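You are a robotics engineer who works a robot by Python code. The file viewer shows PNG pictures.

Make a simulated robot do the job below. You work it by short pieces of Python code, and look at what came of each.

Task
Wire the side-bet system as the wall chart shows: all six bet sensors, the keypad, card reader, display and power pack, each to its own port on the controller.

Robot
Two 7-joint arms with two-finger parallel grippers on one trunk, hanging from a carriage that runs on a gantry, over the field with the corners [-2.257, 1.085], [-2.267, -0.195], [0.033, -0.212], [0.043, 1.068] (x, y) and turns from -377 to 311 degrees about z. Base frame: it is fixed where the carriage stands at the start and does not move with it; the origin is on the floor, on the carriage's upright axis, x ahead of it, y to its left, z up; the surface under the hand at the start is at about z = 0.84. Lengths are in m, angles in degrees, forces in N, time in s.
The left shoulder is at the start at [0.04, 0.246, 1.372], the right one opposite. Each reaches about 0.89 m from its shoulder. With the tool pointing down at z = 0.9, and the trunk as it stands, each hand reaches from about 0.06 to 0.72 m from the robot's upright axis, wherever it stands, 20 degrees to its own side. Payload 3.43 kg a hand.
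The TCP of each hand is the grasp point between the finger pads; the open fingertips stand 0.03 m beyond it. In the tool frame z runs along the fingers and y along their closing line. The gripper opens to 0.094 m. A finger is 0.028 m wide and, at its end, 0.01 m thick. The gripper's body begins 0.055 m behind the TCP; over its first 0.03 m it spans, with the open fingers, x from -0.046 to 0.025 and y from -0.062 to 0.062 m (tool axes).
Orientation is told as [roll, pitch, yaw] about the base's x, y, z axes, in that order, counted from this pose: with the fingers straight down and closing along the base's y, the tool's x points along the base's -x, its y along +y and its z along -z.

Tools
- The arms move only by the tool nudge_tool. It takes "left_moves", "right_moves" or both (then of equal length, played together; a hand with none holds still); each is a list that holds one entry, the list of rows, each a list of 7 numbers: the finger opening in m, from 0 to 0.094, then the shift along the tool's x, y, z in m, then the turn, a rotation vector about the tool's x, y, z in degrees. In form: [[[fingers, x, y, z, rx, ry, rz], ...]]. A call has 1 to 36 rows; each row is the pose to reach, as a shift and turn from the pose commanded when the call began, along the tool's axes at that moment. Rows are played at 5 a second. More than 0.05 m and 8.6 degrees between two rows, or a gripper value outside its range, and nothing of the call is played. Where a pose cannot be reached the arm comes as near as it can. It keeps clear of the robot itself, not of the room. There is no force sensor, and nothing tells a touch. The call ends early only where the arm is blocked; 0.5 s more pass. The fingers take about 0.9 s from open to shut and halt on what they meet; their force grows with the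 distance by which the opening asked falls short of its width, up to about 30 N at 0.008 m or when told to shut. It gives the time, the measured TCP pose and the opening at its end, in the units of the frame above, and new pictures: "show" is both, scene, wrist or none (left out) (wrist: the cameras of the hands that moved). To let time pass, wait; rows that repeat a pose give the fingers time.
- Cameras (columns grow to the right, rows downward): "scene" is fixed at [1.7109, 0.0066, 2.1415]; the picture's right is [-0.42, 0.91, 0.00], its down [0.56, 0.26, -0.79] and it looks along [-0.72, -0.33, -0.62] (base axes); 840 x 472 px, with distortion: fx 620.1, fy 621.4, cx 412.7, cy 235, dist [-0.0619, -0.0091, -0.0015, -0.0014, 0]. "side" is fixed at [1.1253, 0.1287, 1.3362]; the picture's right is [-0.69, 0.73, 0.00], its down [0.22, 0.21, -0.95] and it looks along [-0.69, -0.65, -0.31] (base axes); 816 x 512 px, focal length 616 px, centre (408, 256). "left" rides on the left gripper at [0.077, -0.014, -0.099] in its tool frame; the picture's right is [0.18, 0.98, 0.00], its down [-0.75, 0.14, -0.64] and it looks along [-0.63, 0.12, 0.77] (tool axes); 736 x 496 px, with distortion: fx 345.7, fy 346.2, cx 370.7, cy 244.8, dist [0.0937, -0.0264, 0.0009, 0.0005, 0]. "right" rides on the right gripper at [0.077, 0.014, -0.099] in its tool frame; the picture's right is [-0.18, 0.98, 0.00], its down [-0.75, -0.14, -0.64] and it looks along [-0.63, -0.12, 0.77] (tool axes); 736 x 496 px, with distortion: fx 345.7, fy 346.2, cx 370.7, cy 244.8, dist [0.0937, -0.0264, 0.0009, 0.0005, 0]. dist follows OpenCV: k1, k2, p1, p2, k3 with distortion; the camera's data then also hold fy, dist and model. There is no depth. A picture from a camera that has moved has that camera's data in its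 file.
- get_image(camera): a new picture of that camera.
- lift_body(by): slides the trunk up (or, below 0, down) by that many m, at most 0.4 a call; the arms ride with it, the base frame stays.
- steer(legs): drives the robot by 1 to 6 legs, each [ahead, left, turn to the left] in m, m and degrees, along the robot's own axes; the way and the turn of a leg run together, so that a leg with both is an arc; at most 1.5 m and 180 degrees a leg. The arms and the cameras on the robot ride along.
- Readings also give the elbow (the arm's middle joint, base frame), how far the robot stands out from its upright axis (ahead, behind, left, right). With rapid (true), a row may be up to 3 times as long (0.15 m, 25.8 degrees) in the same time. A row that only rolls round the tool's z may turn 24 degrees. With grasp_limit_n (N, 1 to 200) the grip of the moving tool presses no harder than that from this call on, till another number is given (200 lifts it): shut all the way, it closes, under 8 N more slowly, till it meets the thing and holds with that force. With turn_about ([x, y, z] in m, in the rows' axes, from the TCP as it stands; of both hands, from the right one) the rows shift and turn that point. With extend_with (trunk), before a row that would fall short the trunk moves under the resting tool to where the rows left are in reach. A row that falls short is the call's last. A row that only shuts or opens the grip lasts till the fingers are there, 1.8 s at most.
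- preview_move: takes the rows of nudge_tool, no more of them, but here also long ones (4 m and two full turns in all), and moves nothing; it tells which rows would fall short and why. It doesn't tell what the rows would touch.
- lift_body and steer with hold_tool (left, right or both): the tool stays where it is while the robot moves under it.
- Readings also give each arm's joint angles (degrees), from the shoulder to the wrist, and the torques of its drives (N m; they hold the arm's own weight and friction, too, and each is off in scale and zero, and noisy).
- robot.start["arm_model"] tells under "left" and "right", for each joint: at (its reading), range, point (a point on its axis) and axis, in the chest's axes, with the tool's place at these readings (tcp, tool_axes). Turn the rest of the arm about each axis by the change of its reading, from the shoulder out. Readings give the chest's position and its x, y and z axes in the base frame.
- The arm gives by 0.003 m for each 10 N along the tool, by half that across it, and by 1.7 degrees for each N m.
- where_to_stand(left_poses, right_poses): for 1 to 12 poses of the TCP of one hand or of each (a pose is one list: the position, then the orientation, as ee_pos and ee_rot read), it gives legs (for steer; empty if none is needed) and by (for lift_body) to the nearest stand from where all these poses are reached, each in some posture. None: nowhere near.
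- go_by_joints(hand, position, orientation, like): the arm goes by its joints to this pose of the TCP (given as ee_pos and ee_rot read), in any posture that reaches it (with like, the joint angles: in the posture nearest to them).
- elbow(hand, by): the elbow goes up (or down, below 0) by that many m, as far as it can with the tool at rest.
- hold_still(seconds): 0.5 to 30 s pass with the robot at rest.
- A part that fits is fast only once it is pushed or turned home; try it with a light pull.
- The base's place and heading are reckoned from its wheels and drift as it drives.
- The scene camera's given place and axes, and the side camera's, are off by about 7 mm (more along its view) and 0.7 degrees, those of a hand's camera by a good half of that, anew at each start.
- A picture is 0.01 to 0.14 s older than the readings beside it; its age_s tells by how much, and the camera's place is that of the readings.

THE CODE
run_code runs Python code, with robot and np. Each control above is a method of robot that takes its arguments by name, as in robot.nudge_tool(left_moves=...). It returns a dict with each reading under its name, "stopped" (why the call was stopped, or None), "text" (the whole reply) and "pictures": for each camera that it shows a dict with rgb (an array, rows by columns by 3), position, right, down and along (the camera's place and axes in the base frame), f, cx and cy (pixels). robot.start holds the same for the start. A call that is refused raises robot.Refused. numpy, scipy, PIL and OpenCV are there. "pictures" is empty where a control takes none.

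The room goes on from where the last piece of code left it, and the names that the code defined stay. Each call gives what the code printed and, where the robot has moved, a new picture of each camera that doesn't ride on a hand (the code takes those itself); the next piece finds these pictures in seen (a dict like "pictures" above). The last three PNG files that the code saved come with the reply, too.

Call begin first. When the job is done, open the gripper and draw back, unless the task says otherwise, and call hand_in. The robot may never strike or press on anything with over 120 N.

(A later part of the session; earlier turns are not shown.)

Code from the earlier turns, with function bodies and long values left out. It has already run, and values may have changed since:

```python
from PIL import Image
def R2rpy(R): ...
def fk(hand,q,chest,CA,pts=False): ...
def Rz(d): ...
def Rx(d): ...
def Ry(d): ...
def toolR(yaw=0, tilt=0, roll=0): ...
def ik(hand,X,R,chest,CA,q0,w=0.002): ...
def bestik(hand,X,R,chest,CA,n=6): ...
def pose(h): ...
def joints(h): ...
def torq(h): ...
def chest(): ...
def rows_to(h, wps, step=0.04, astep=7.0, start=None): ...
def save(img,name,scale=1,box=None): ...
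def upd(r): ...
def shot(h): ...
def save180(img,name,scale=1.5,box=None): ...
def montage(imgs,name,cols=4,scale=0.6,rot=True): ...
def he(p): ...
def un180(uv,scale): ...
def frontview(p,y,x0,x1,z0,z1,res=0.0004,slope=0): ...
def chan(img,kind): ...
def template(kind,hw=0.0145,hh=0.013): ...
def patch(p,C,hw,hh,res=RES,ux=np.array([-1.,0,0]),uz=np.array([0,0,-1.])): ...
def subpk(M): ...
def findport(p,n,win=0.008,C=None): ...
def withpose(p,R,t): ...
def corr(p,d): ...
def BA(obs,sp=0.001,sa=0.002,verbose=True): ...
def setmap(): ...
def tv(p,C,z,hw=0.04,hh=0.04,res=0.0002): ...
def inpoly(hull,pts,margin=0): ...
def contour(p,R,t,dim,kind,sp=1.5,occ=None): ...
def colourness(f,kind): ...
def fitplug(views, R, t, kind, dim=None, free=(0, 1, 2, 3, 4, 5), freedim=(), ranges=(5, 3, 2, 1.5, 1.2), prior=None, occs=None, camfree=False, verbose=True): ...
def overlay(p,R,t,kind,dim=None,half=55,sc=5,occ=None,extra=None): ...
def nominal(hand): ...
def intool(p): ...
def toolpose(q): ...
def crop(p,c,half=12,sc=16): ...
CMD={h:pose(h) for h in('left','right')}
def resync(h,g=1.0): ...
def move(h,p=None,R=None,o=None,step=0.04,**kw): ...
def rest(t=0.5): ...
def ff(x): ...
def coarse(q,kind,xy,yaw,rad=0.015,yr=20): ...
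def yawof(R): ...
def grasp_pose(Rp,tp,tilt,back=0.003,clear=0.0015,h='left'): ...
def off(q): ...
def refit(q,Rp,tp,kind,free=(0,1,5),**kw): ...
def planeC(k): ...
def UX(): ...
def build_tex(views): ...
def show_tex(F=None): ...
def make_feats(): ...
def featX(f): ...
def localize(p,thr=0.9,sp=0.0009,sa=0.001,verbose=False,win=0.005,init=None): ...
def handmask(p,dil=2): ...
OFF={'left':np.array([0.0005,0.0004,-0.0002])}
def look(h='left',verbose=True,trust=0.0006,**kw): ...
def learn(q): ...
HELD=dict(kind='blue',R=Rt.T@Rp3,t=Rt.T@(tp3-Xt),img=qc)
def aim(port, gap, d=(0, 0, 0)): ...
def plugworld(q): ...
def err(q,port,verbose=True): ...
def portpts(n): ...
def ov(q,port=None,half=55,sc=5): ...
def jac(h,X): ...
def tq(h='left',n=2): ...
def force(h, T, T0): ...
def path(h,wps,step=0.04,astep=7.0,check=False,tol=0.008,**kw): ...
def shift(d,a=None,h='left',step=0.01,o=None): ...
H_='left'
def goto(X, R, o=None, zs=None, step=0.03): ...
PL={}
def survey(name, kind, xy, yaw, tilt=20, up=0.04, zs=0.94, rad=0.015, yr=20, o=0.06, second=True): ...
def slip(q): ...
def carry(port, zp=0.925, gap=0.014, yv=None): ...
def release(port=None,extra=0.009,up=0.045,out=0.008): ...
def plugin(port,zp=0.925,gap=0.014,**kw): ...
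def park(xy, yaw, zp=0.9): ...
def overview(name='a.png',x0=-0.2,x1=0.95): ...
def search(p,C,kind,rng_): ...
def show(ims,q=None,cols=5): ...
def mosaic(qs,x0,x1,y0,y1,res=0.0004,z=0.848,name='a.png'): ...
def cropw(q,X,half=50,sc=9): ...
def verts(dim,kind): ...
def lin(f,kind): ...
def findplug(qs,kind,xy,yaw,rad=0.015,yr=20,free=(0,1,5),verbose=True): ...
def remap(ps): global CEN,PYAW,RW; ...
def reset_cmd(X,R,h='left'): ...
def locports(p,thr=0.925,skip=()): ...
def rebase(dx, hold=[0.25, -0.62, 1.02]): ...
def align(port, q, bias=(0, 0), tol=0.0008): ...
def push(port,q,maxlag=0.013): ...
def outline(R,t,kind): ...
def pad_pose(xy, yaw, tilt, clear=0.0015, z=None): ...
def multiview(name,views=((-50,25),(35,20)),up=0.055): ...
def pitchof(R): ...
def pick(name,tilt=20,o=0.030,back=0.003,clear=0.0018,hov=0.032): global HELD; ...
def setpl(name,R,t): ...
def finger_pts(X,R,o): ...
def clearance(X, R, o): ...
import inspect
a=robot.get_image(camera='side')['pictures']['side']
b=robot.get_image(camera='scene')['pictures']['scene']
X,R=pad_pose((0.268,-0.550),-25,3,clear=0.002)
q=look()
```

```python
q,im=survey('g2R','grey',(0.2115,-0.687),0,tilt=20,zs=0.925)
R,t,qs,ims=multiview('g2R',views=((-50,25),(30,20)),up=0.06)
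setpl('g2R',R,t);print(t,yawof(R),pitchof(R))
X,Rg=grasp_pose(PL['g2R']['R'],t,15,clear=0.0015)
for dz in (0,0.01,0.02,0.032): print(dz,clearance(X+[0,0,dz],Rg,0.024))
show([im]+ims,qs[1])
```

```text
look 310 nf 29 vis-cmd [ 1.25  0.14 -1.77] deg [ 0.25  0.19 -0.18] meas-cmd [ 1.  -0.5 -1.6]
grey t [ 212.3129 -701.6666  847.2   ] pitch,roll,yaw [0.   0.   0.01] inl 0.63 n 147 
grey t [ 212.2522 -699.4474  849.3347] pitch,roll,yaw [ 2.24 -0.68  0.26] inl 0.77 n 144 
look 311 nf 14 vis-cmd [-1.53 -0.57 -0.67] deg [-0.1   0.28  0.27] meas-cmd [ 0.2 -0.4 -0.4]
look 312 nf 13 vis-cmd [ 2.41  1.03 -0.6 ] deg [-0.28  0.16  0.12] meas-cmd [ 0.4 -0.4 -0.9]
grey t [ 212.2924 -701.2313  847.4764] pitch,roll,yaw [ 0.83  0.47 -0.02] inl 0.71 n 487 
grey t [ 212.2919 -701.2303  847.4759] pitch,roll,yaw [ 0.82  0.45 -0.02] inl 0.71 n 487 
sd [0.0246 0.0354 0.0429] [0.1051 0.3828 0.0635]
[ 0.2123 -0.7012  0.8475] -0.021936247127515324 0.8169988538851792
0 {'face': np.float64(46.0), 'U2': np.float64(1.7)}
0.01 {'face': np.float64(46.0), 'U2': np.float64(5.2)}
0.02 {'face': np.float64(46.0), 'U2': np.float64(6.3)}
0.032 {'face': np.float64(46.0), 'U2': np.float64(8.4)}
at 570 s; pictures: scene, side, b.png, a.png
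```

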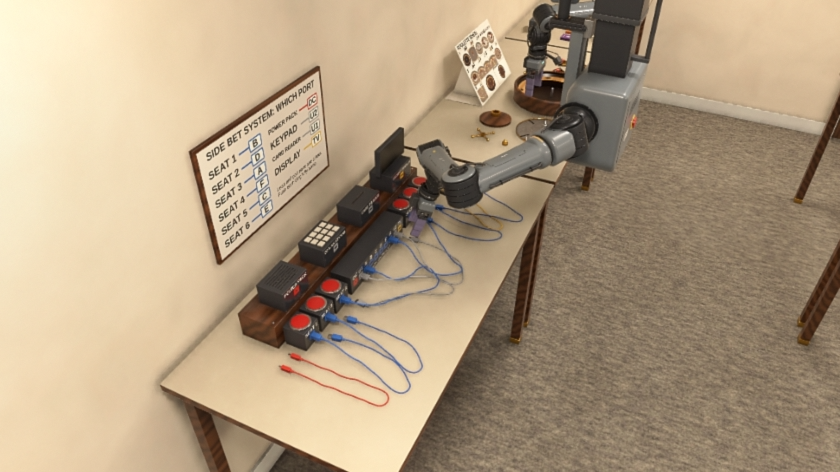

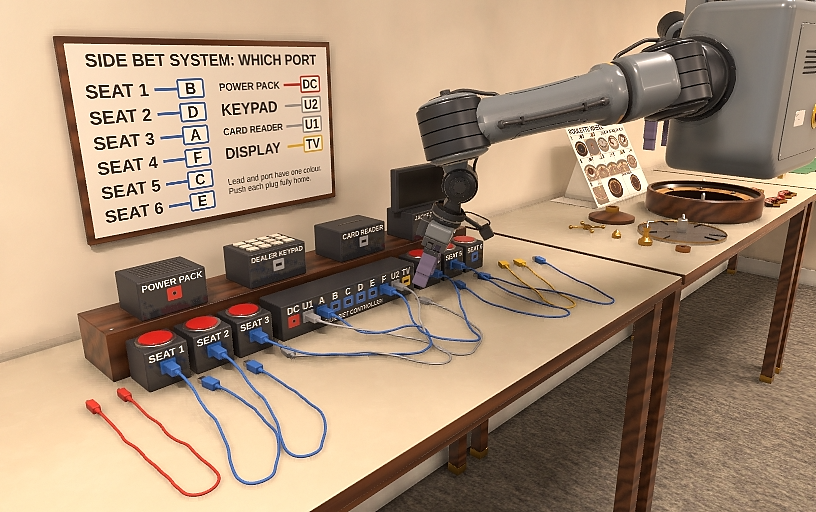

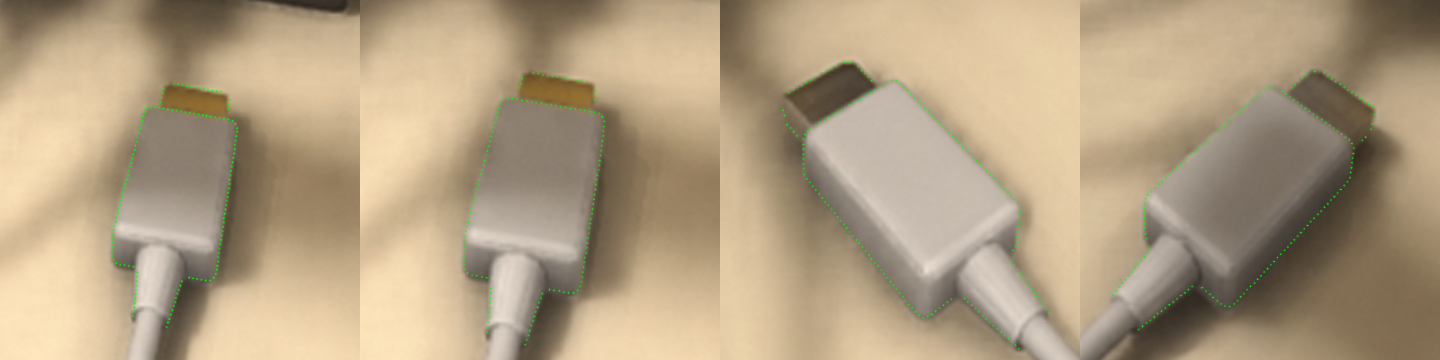

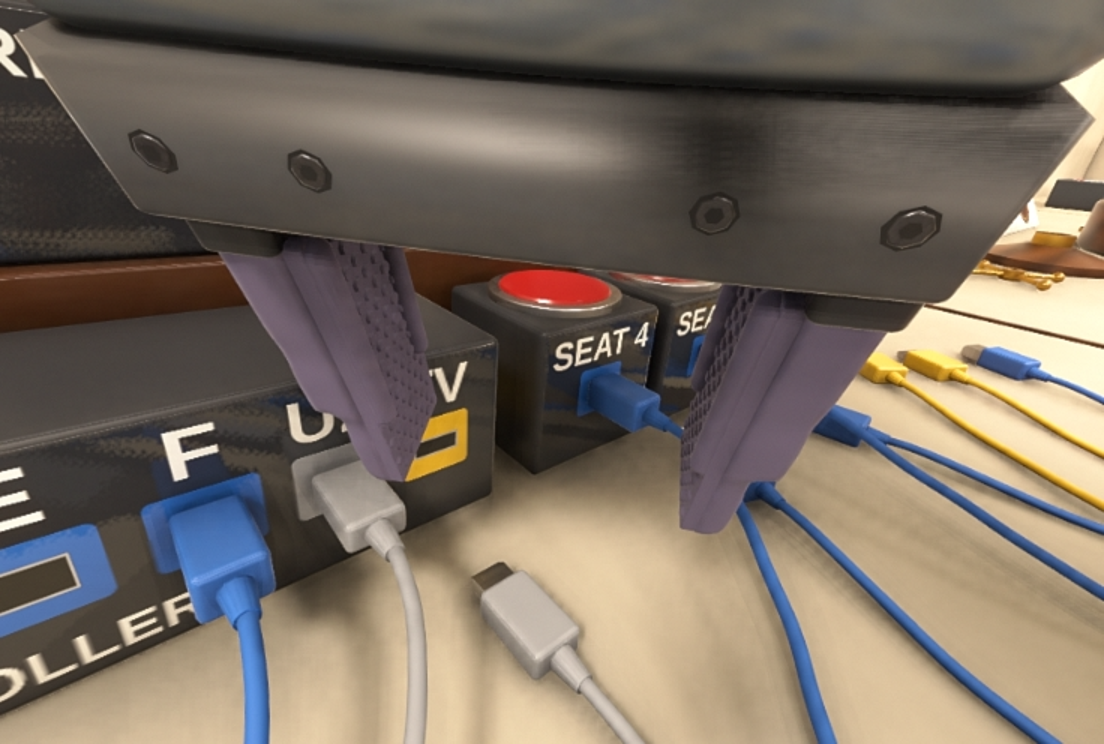

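```python
PL['g2R']['R']=Rz(0)@Rx(0.5);PL['g2R']['t'][2]=0.8473
ims=pick('g2R',tilt=15,o=0.024,clear=0.0015)
X,R=aim('CR',0.014);X=X-OFF[H_];p=CMD[H_][0]
path(H_,[([p[0],p[1]+0.01,X[2]+0.005],None,None,0.03),(X,R,None,0.03),(X+[0,-0.035,0],R,None,0.03)],check=True)
show(ims,HELD['img'])
```

```text
look 313 nf 24 vis-cmd [ 1.26 -0.09 -1.24] deg [-0.28  0.15  0.17] meas-cmd [ 1.  -0.2 -0.1]
grey t [ 212.1074 -701.628   847.3   ] pitch,roll,yaw [ 0.5   0.   -0.23] inl 0.58 n 153 
look 314 nf 11 vis-cmd [ 2.54  0.55 -1.53] deg [-0.38  0.2   0.35] meas-cmd [ 1.4 -0.  -1.3]
grey t [ 211.7139 -701.1542  847.3   ] pitch,roll,yaw [ 0.5   0.01 -1.16] inl 0.36 n 133 
grey t [ 213.2451 -703.0717  846.2292] pitch,roll,yaw [ 0.55  0.   -0.02] inl 0.45 n 62 
  open 0.0162 held t [-14.85  -0.92  30.59] before [-14.06  -0.92  30.37]
every row is in reach
at 575 s; pictures: scene, side, b.png, a.png
```

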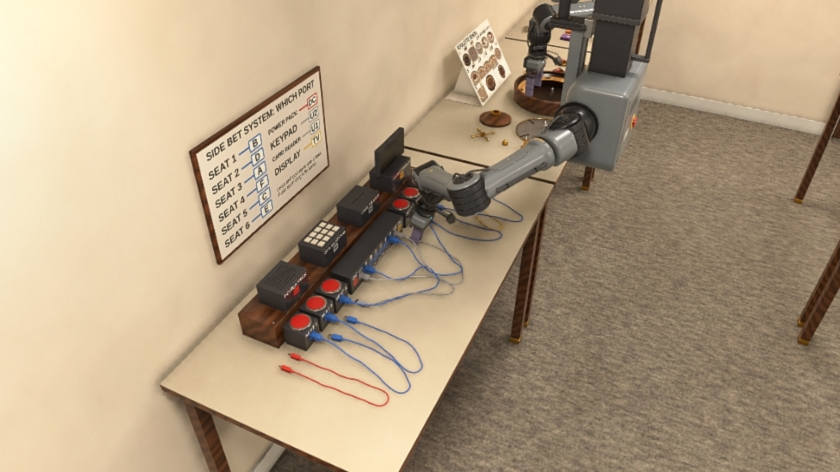

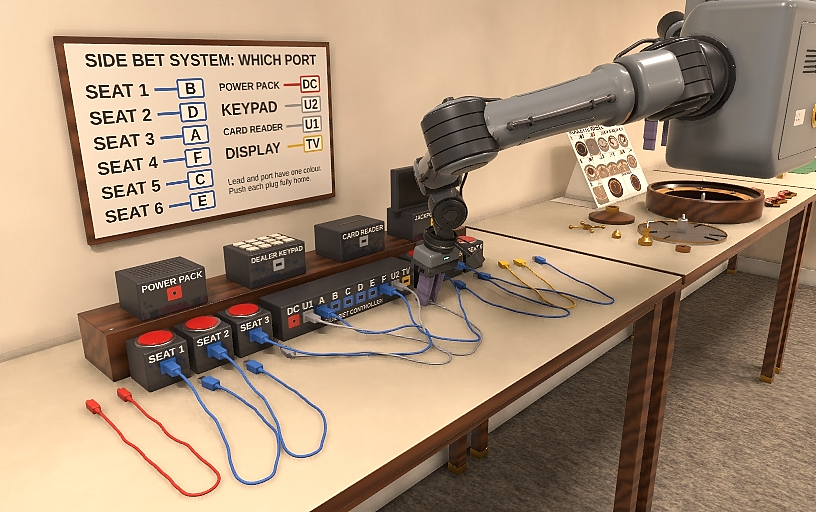

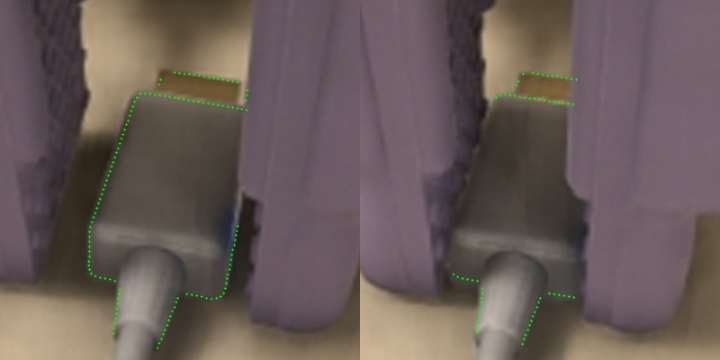

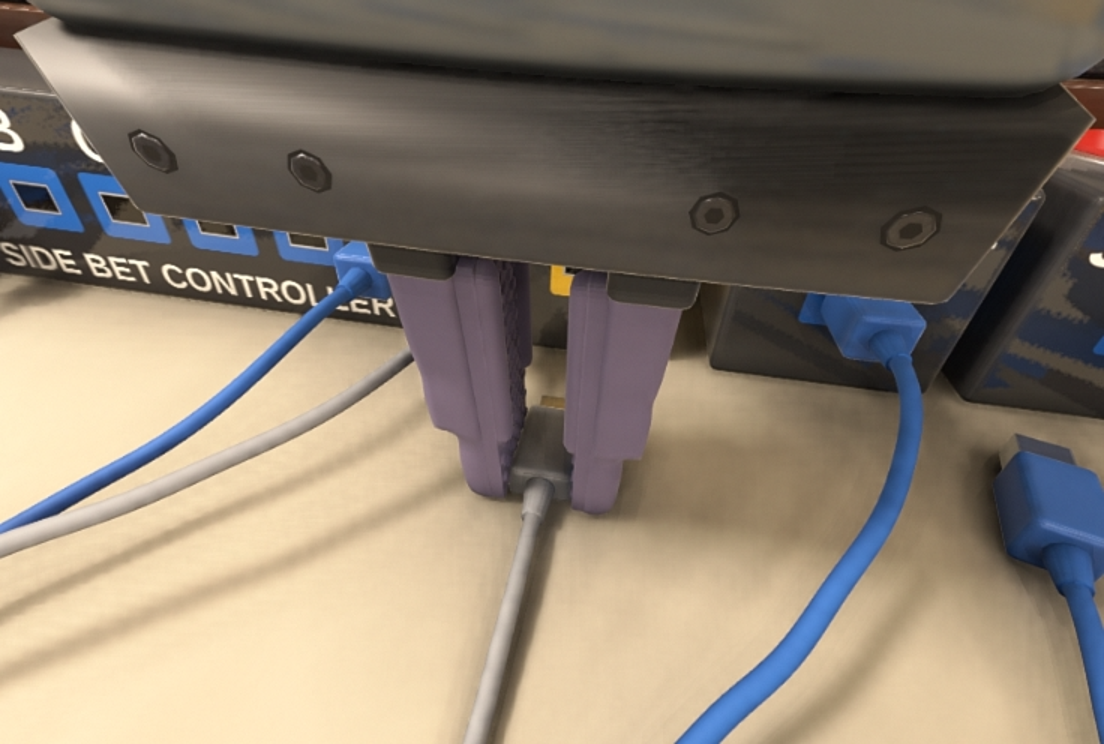

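```python
X,R=aim('CR',0.03);X=X-OFF[H_];p=CMD[H_][0]
r=path(H_,[([p[0],p[1]+0.004,p[2]+0.06],None,None,0.012),([p[0]+0.015,p[1]-0.005,X[2]],None,None,0.012),(X,R,None,0.012)]);rest()
q=look();learn(q);print(slip(q));err(q,'CR')
show([ov(q,'CR',sc=4)],q)
def crop(cam,P0,name,w=130,h=90,sc=5):
    p=robot.get_image(camera=cam)['pictures'][cam];d=np.array(P0)-np.array(p['position']);u=p['cx']+p['f']*d@np.array(p['right'])/(d@np.array(p['along']));v=p['cy']+p['f']*d@np.array(p['down'])/(d@np.array(p['along']))
    Image.fromarray(p['rgb']).crop((int(u-w),int(v-h),int(u+w),int(v+h))).resize((int(2*w*sc),int(2*h*sc)),Image.BICUBIC).save(name)
crop('side',[0.33,-0.66,0.88],'c.png')
```

```text
look 316 nf 36 vis-cmd [ 0.49 -0.58 -1.97] deg [0.02 0.08 0.05] meas-cmd [-0.7 -0.6 -1. ]
[ 0.35 -0.08  0.92]
  tip-port mm (side,out,up) [-2.05 28.86 -0.45] deg [0.02 0.08 0.05]
at 580 s; pictures: scene, side, b.png, a.png, c.png
```

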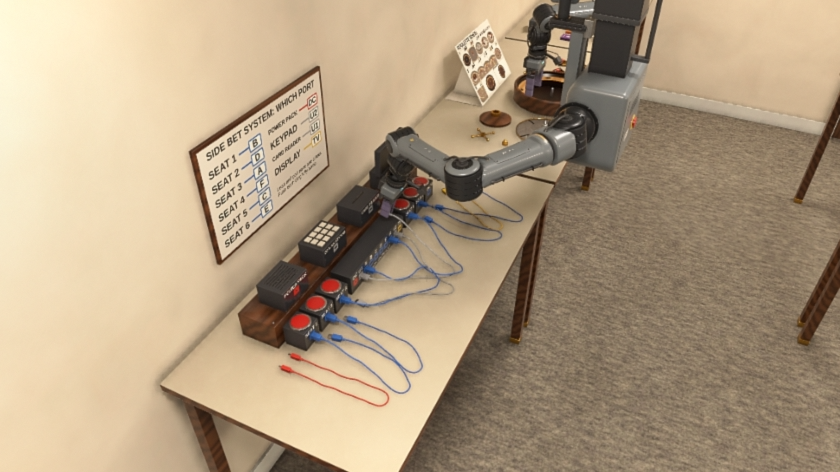

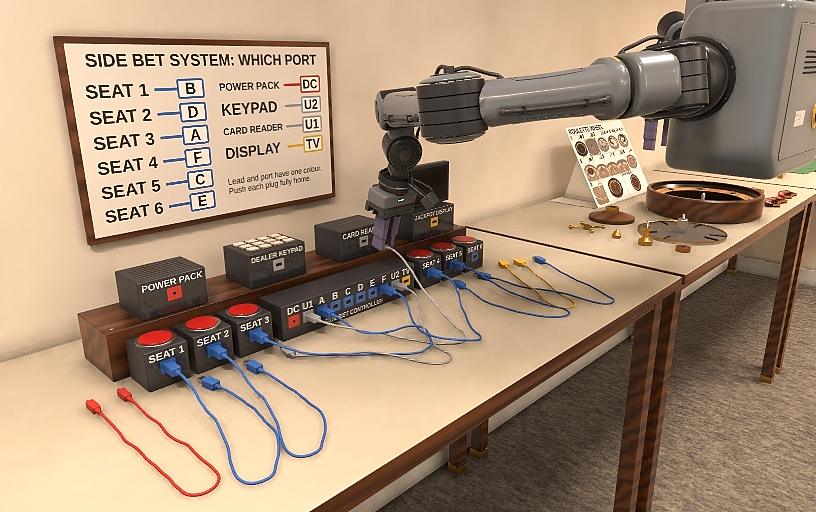

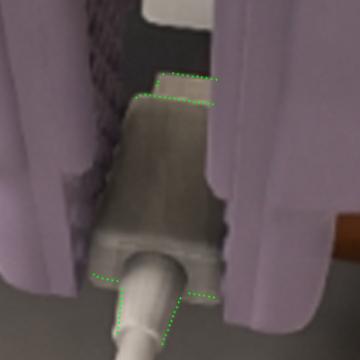

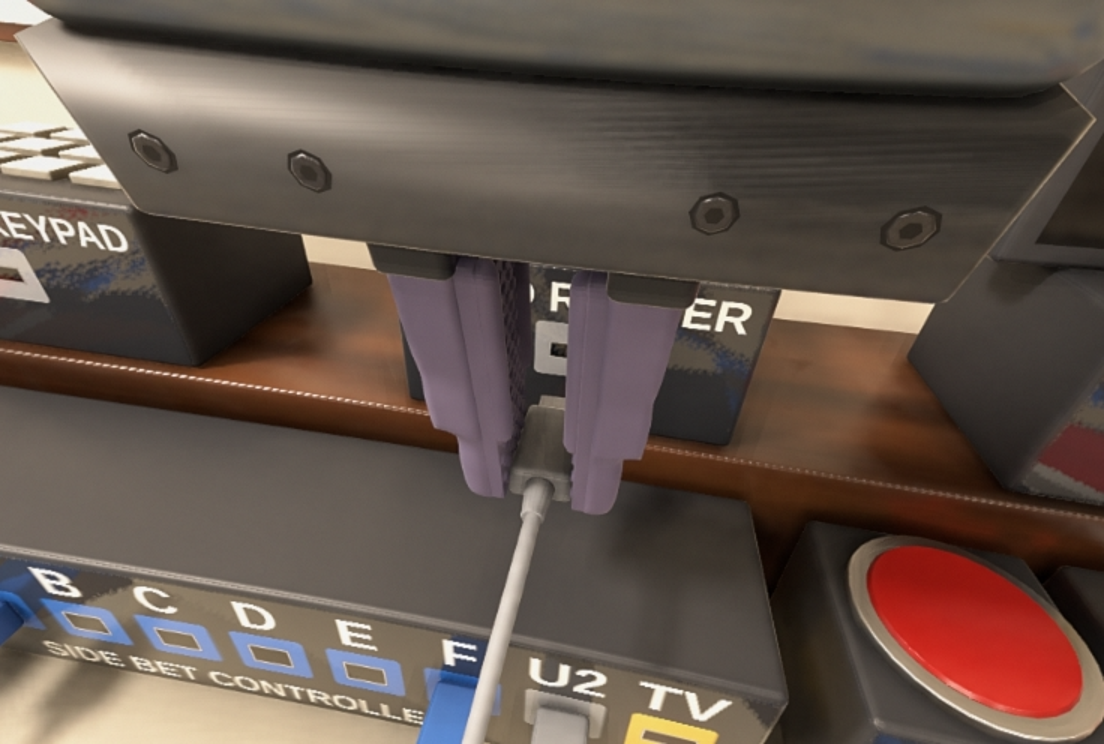

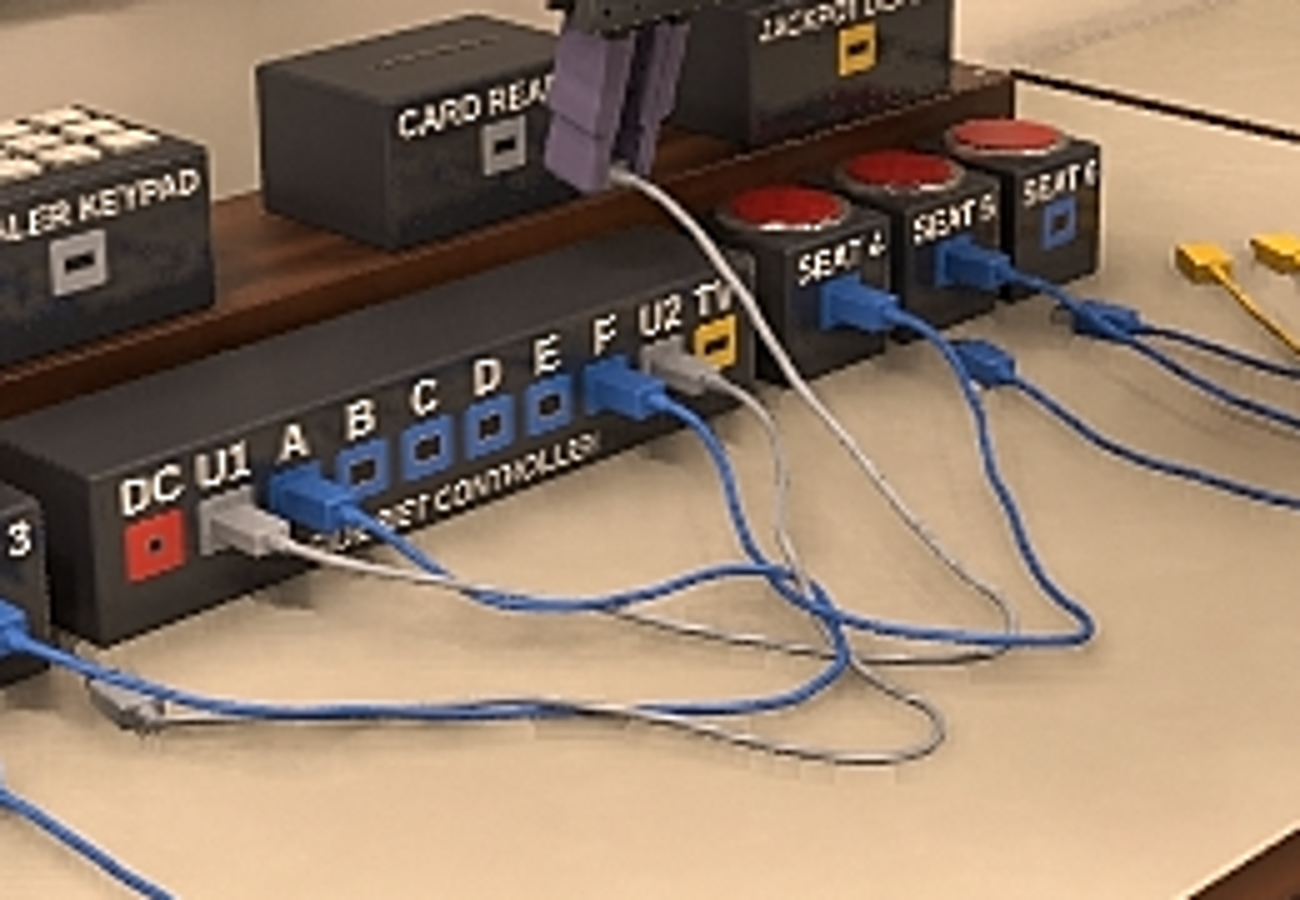

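```python
X,R=aim('CR',0.012);move(H_,X-OFF[H_],R,step=0.01);rest();q=look();learn(q);err(q,'CR');im0=ov(q,'CR',sc=5)
q=align('CR',q)
show([im0,ov(q,'CR',sc=5)],q)
```

```text
look 317 nf 10 vis-cmd [ 0.36 -1.15 -0.35] deg [0.07 0.18 0.08] meas-cmd [ 0.1 -1.7 -0.7]
  tip-port mm (side,out,up) [-0.17 11.46  1.59] deg [0.07 0.18 0.08]
look 318 nf 6 vis-cmd [ 1.01 -1.24 -1.17] deg [-0.12  0.09 -0.04] meas-cmd [-0.1 -1.5 -1.5]
  tip-port mm (side,out,up) [ 0.59  6.86 -0.76] deg [-0.12  0.09 -0.04]
look 319 nf 2 vis-cmd [ 0.78 -1.4  -0.54] deg [-0.03  0.11 -0.01] meas-cmd [-0.5 -1.2 -0.4]
  tip-port mm (side,out,up) [0.05 3.28 0.24] deg [-0.03  0.11 -0.01]
at 583 s; pictures: scene, side, b.png, a.png
```

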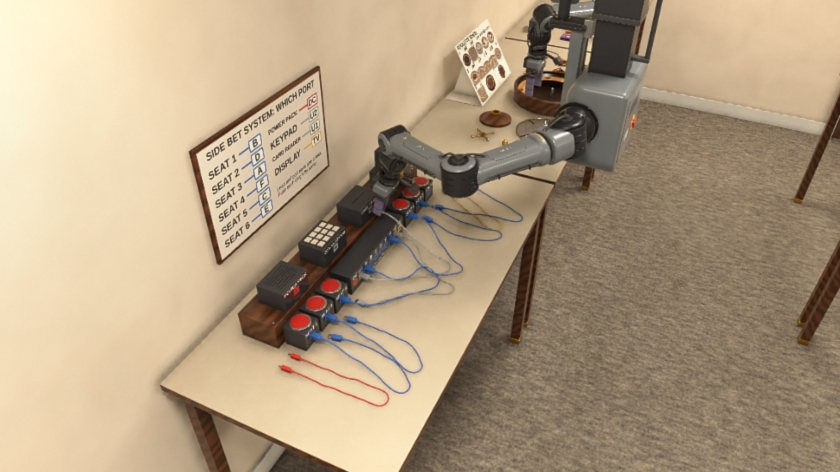

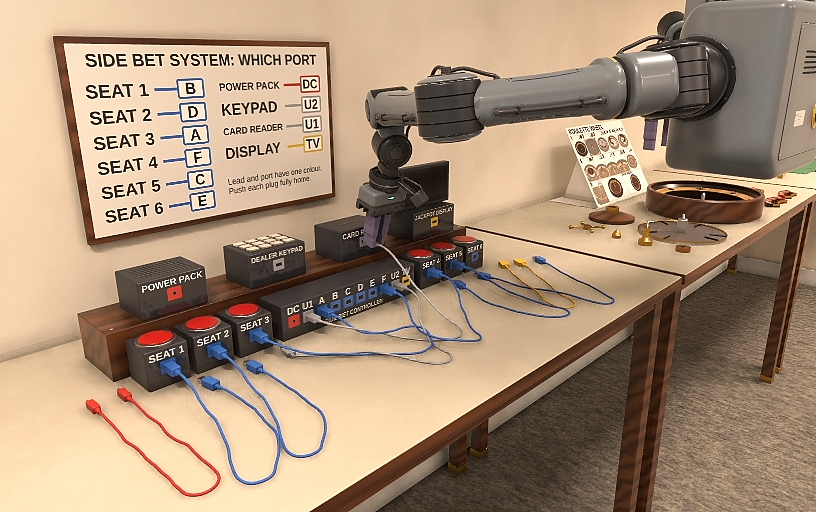

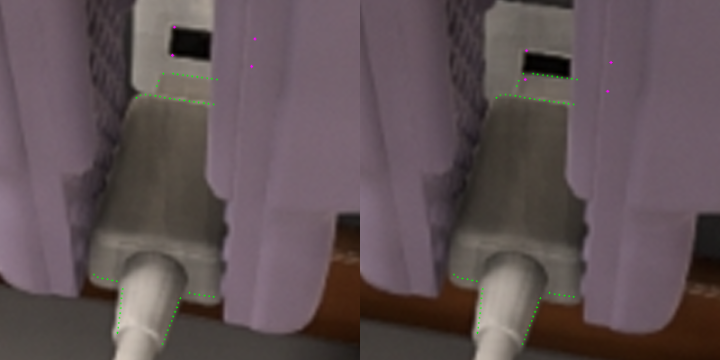

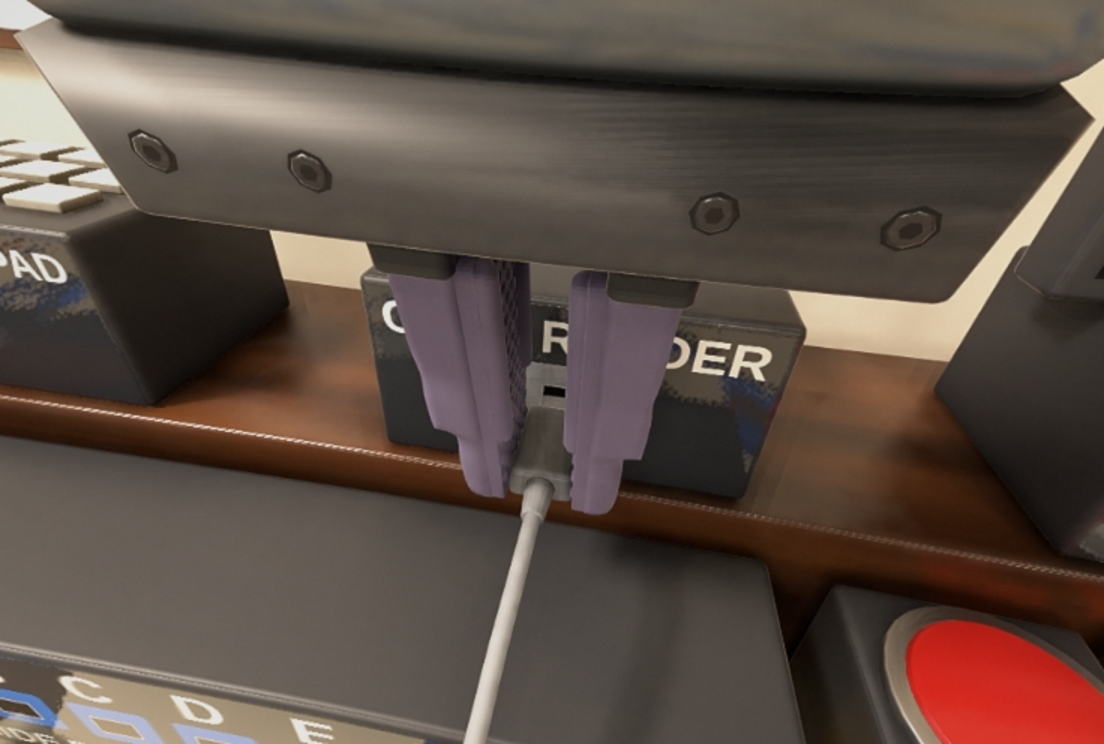

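```python
home,q,ims=push('CR',q)
show(ims,q)
```

```text
push nf 0 tip [-0.26 -2.52  0.16] deg [ 0.1  0.1 -0. ] lag 0.4 F [ 1.  -1.4  0.5] slip [ 0.39 -0.05  0.9 ]
  push nf 0 tip [-0.5  -5.84 -0.26] deg [ 0.4  0.1 -0.2] lag 1.0 F [ 1.8 -2.9  2.7] slip [ 0.44 -0.03  0.9 ]
  push nf 0 tip [-1.31 -4.94 -0.06] deg [ 0.5  0.2 -0.1] lag 5.8 F [ 3.4 -6.6  0.7] slip [ 0.44 -0.    0.9 ]
  push nf 0 tip [ -0.56 -10.22  -0.69] deg [ 0.6  0.  -0.2] lag 4.5 F [ 2.4 -6.5  1.3] slip [ 0.43 -0.    0.91]
  push nf 0 tip [-1.24 -8.8  -1.26] deg [ 1.1  0.2 -0.1] lag 9.7 F [  3.9 -12.9  -2.4] slip [0.53 0.08 0.89]
  push nf 0 tip [ -0.52 -10.16  -1.5 ] deg [ 1.5  0.1 -0.2] lag 12.2 F [  5.7 -18.4  -4.4] slip [0.47 0.04 0.89]
  push nf 0 tip [ -0.54 -10.75  -0.96] deg [ 2.   0.1 -0.2] lag 15.3 F [  5.4 -22.   -2.9] slip [ 1.17 -0.81  0.84]
look 327 nf 0 vis-cmd [ 0.34 -1.52 -0.3 ] deg [-0.05  0.09  0.01] meas-cmd [ 0.3 -1.3 -0.3]
  tip-port mm (side,out,up) [ -0.38 -11.09   0.49] deg [-0.05  0.09  0.01]
  NOT HOME CR
at 593 s; pictures: scene, side, b.png, a.png
```

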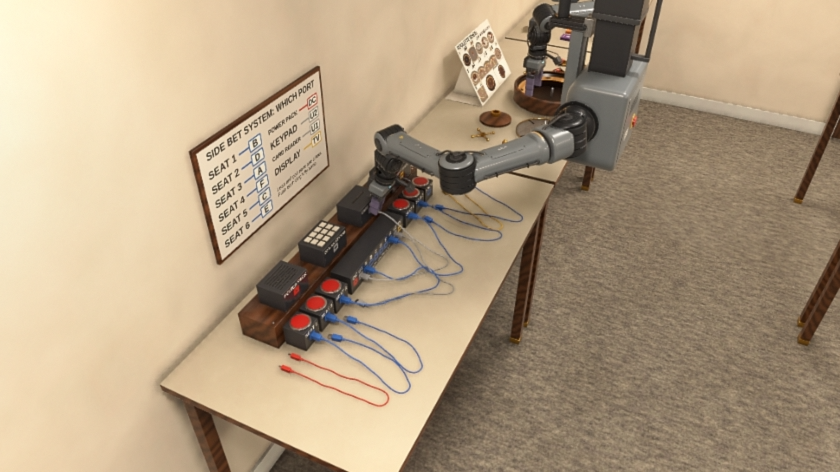

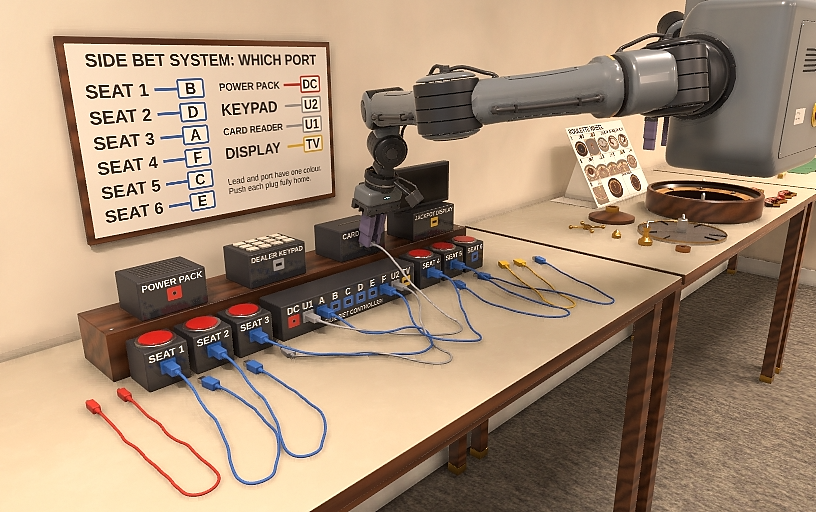

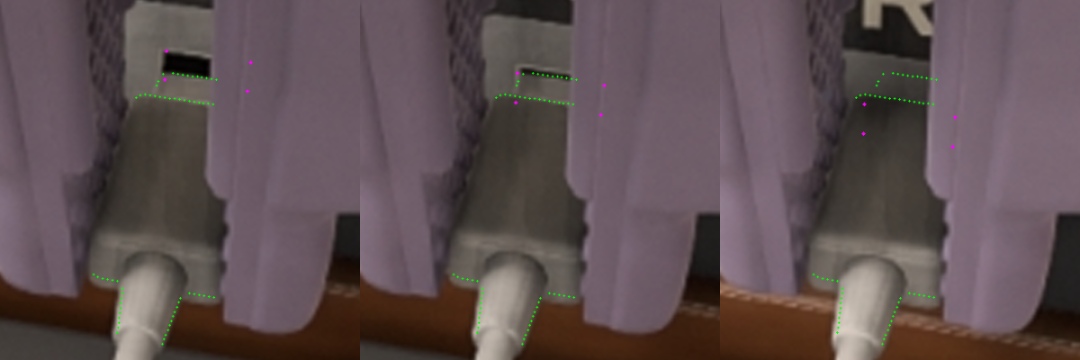

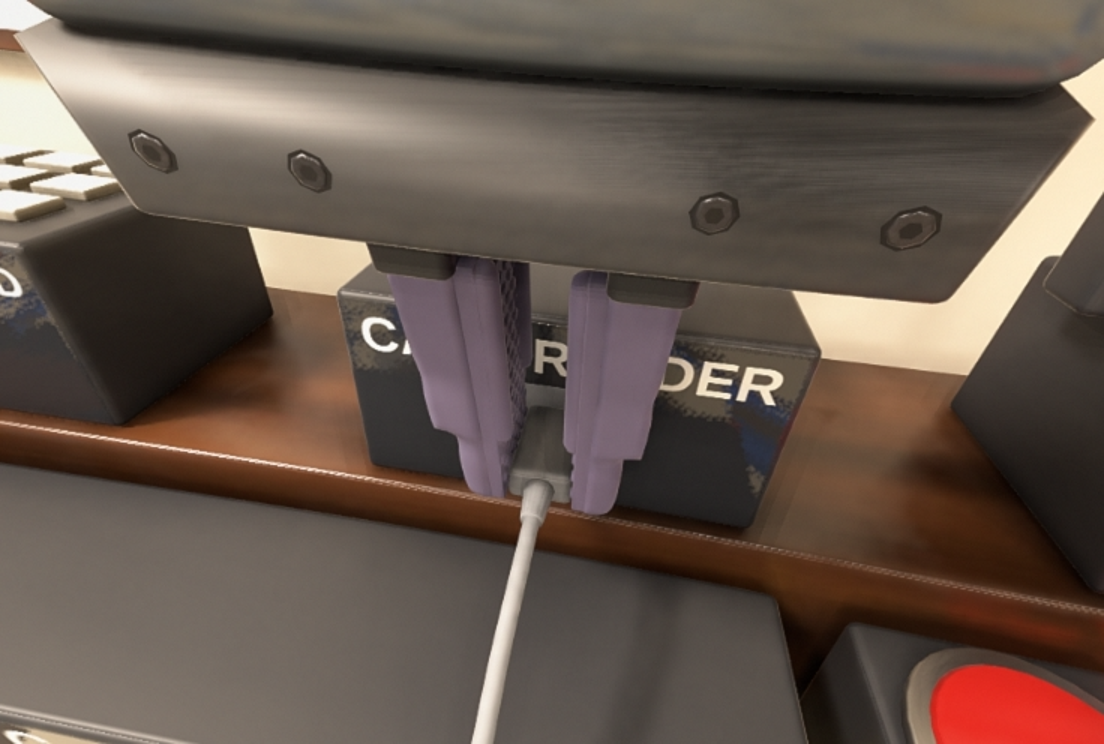

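```python
im=release('CR',extra=0.012,up=0.03,out=0.02)
goto([0.27,-0.74,1.0],toolR(-40,30),0.094)
q=look();save180(q,'a.png',1.6)
crop('side',[0.26,-0.80,0.95],'c.png',w=65,h=45,sc=9)
src=inspect.getsource(push).replace("abs(e[1]-last)<0.0005 and lag>0.006","((abs(e[1]-last)<0.0005 and lag>0.006) or (q['nf']<2 and abs(e[1]-last)<0.0016 and lag>0.0085))")
exec(src)
```

```text
look 329 nf 25 vis-cmd [-1.7  -0.22 -0.51] deg [-0.03  0.32 -0.02] meas-cmd [ 1.2 -0.3 -2.2]
at 598 s; pictures: scene, side, a.png, c.png
```

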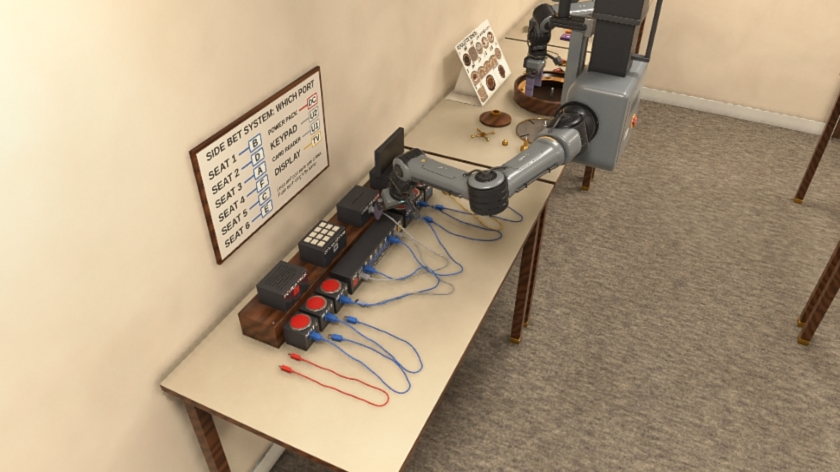

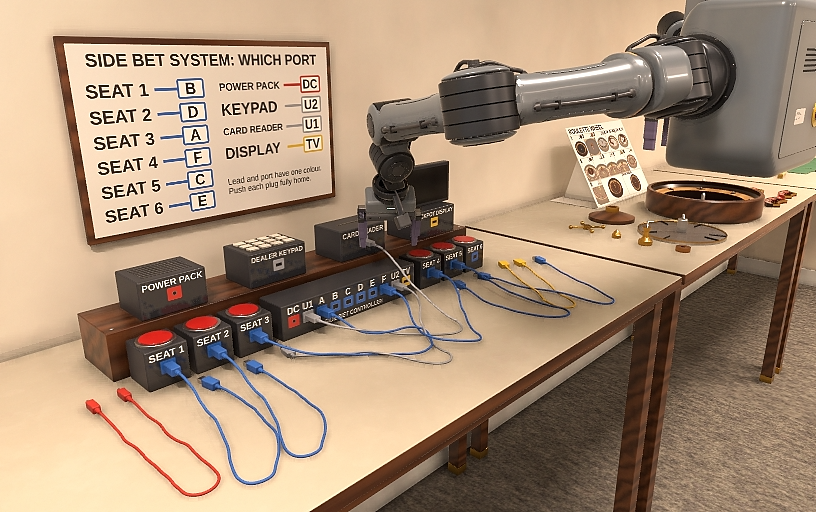

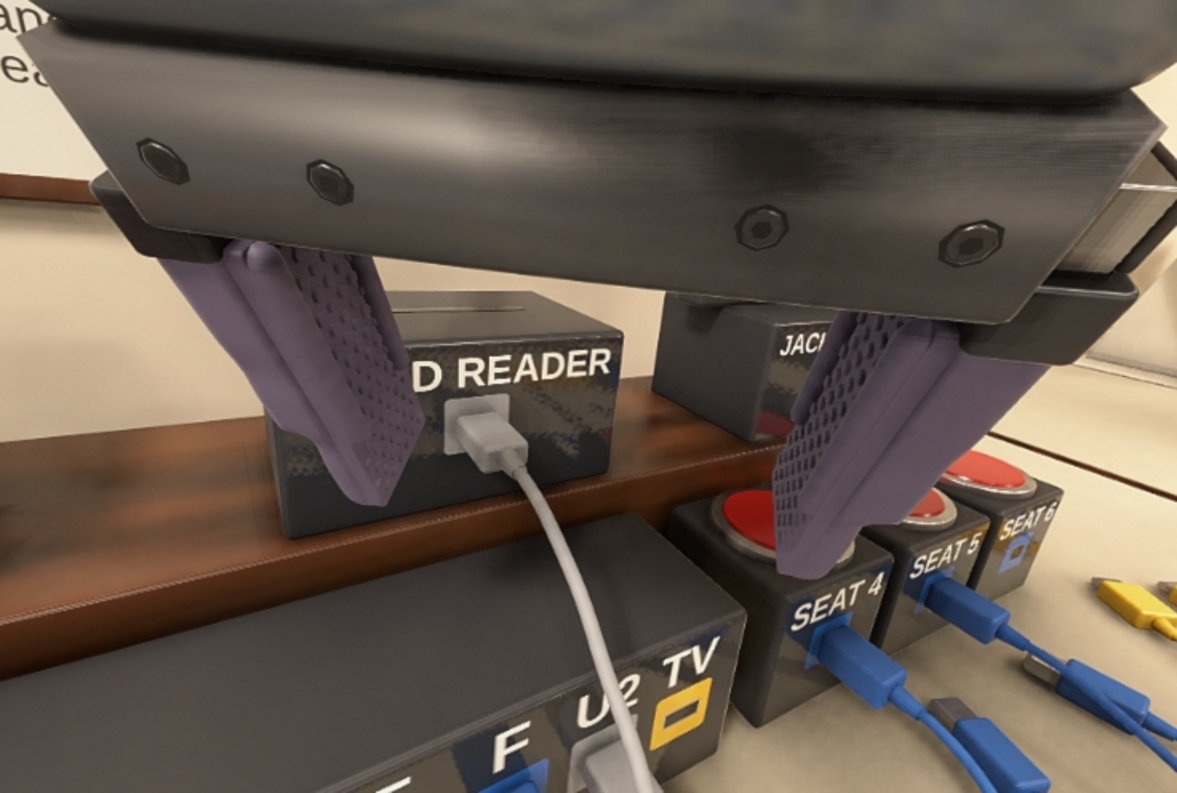

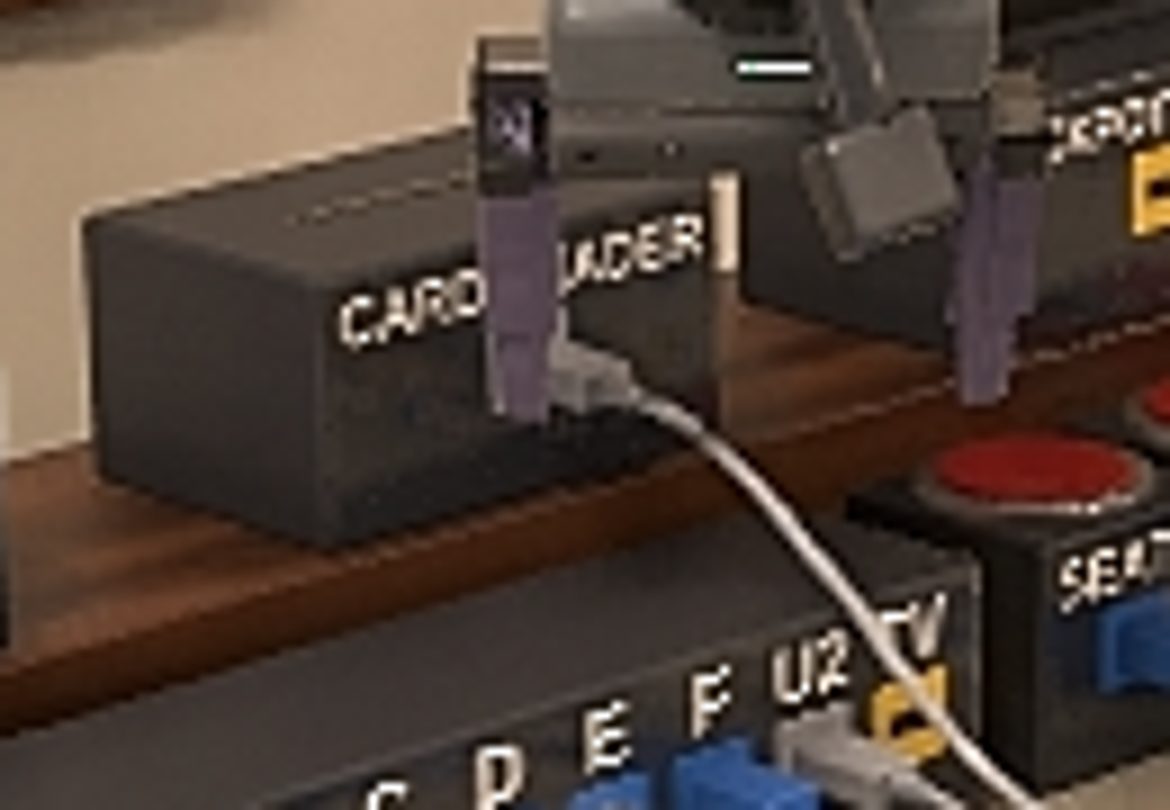

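```python
qs=[]
for x,y in((0.30,-0.60),(0.15,-0.62),(0.15,-0.50),(0.30,-0.48)):
    goto([x,y,1.03],toolR(0,18),0.094,zs=1.0);qs.append(look())
mosaic(qs,-0.2,0.62,-0.78,-0.36,res=0.0006)
```

```text
look 330 nf 39 vis-cmd [-0.32  0.75 -2.03] deg [-0.07  0.02  0.18] meas-cmd [ 0.1  1.  -2.3]
look 331 nf 40 vis-cmd [ 0.39 -1.11 -0.5 ] deg [-0.09  0.04  0.16] meas-cmd [-0.5 -1.  -0.1]
  !! STOP [  0.1564 -70.7518   0.0512] ['left hand out of reach, approached as far as the arm can: row 2 (row 2: joint 4, 5, 7 at its end (1 is at the shoulder); short by 0.008 m and 0.0 degrees)']
Traceback (most recent call last):
  File "code75", line 3, in <module>
    goto([x,y,1.03],toolR(0,18),0.094,zs=1.0);qs.append(look())
    ~~~~^^^^^^^^^^^^^^^^^^^^^^^^^^^^^^^^^^^^^
  File "code30", line 16, in goto
    if r.get('bad'): raise RuntimeError('goto failed')
                     ^^^^^^^^^^^^^^^^^^^^^^^^^^^^^^^^^
RuntimeError: goto failed
at 603 s; pictures: scene, side
```

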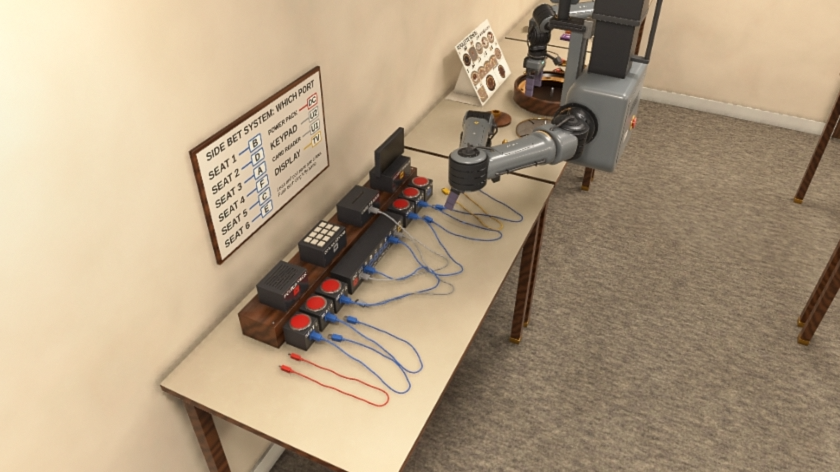

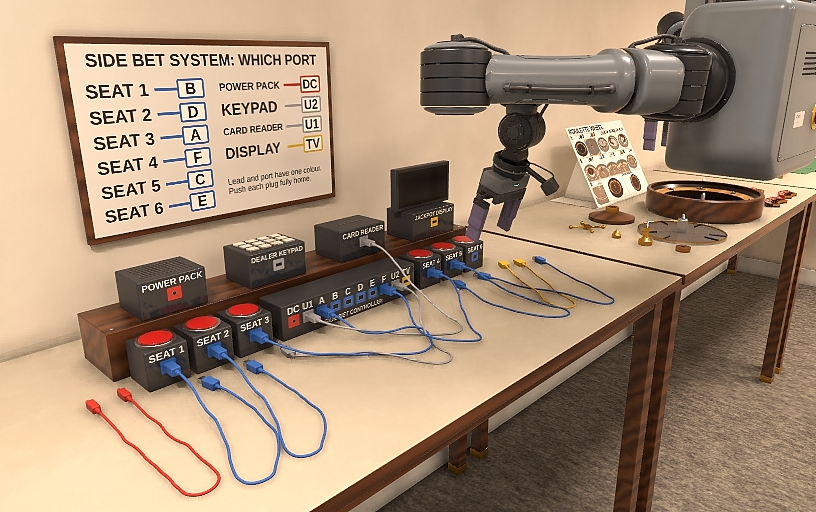

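```python
reset_cmd(np.array([0.15,-0.60,1.02]),toolR(0,5))
qs.append(look())
goto([0.32,-0.55,1.02],toolR(0,5),0.094);qs.append(look())
mosaic(qs,-0.2,0.62,-0.78,-0.36,res=0.0006);print(joints('left'))
```

```text
look 332 nf 14 vis-cmd [ 0.21  0.39 -0.51] deg [-0.08 -0.03  0.11] meas-cmd [ 0.4  0.1 -0.4]
look 333 nf 34 vis-cmd [ 0.34  2.27 -0.47] deg [-0.03  0.01  0.13] meas-cmd [ 0.4  0.2 -0.6]
[ 108.    92.2 -111.4  128.9  -83.9   -5.9  129.1]
at 607 s; pictures: scene, side, a.png
```

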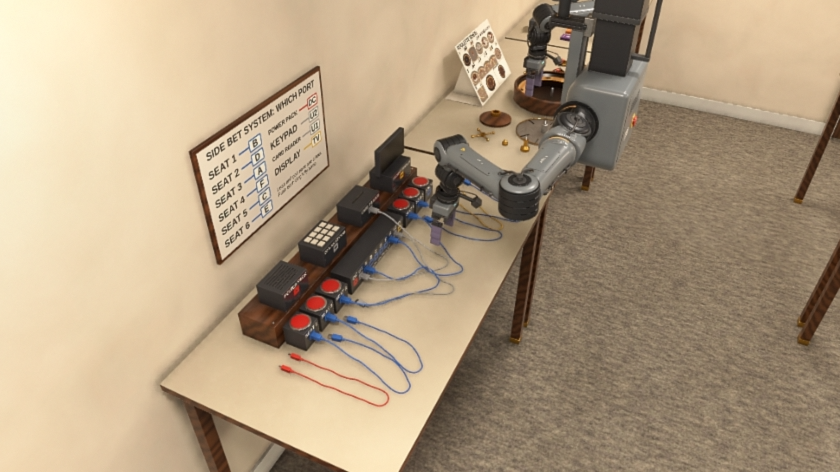

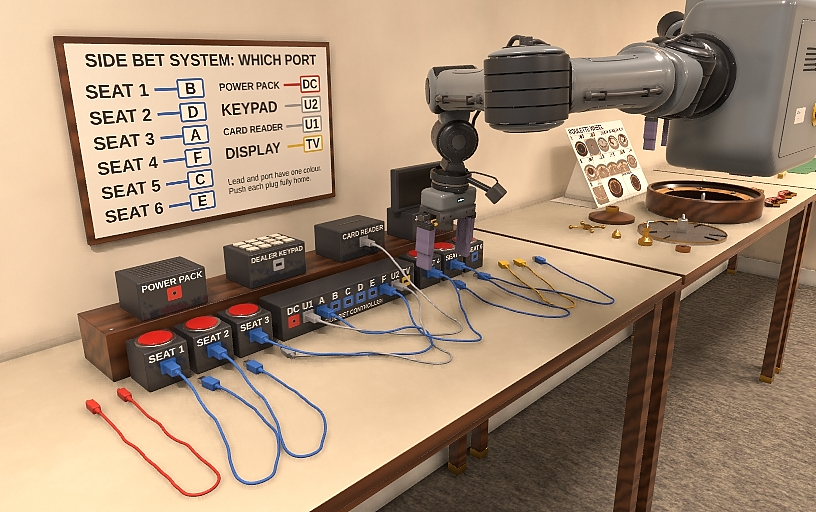

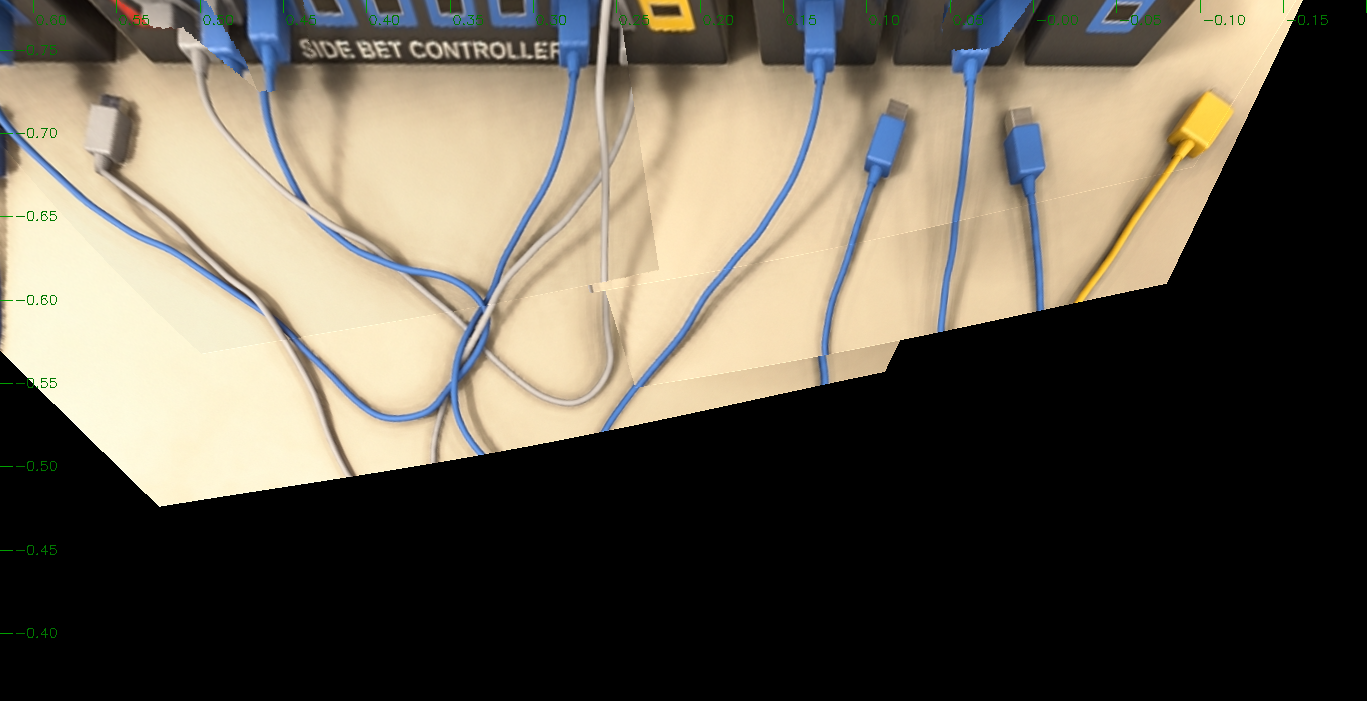

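```python
goto([0.15,-0.63,1.0],toolR(-10,15),0.05)
q,im=survey('b5L','blue',(0.089,-0.690),-17,zs=0.95,o=0.05)
X,Rg=grasp_pose(PL['b5L']['R'],PL['b5L']['t'],20)
for dz in (0,0.016,0.032): print(dz,clearance(X+[0,0,dz],Rg,0.026))
show([im],q)
```

```text
look 334 nf 11 vis-cmd [0.09 1.34 0.9 ] deg [-0.05 -0.05  0.11] meas-cmd [0.3 2.4 0.7]
blue t [  85.3932 -704.316   849.3   ] pitch,roll,yaw [  0.     0.   -19.11] inl 0.80 n 154 
blue t [  85.3216 -704.7274  848.9138] pitch,roll,yaw [ -0.41   0.05 -19.19] inl 0.79 n 152 
0 {'face': np.float64(35.3), 'S5': np.float64(10.6), 'S4': np.float64(5.8)}
0.016 {'face': np.float64(35.3), 'S4': np.float64(8.6)}
0.032 {'face': np.float64(35.3), 'S4': np.float64(11.5)}
at 612 s; pictures: scene, side, b.png, a.png
```

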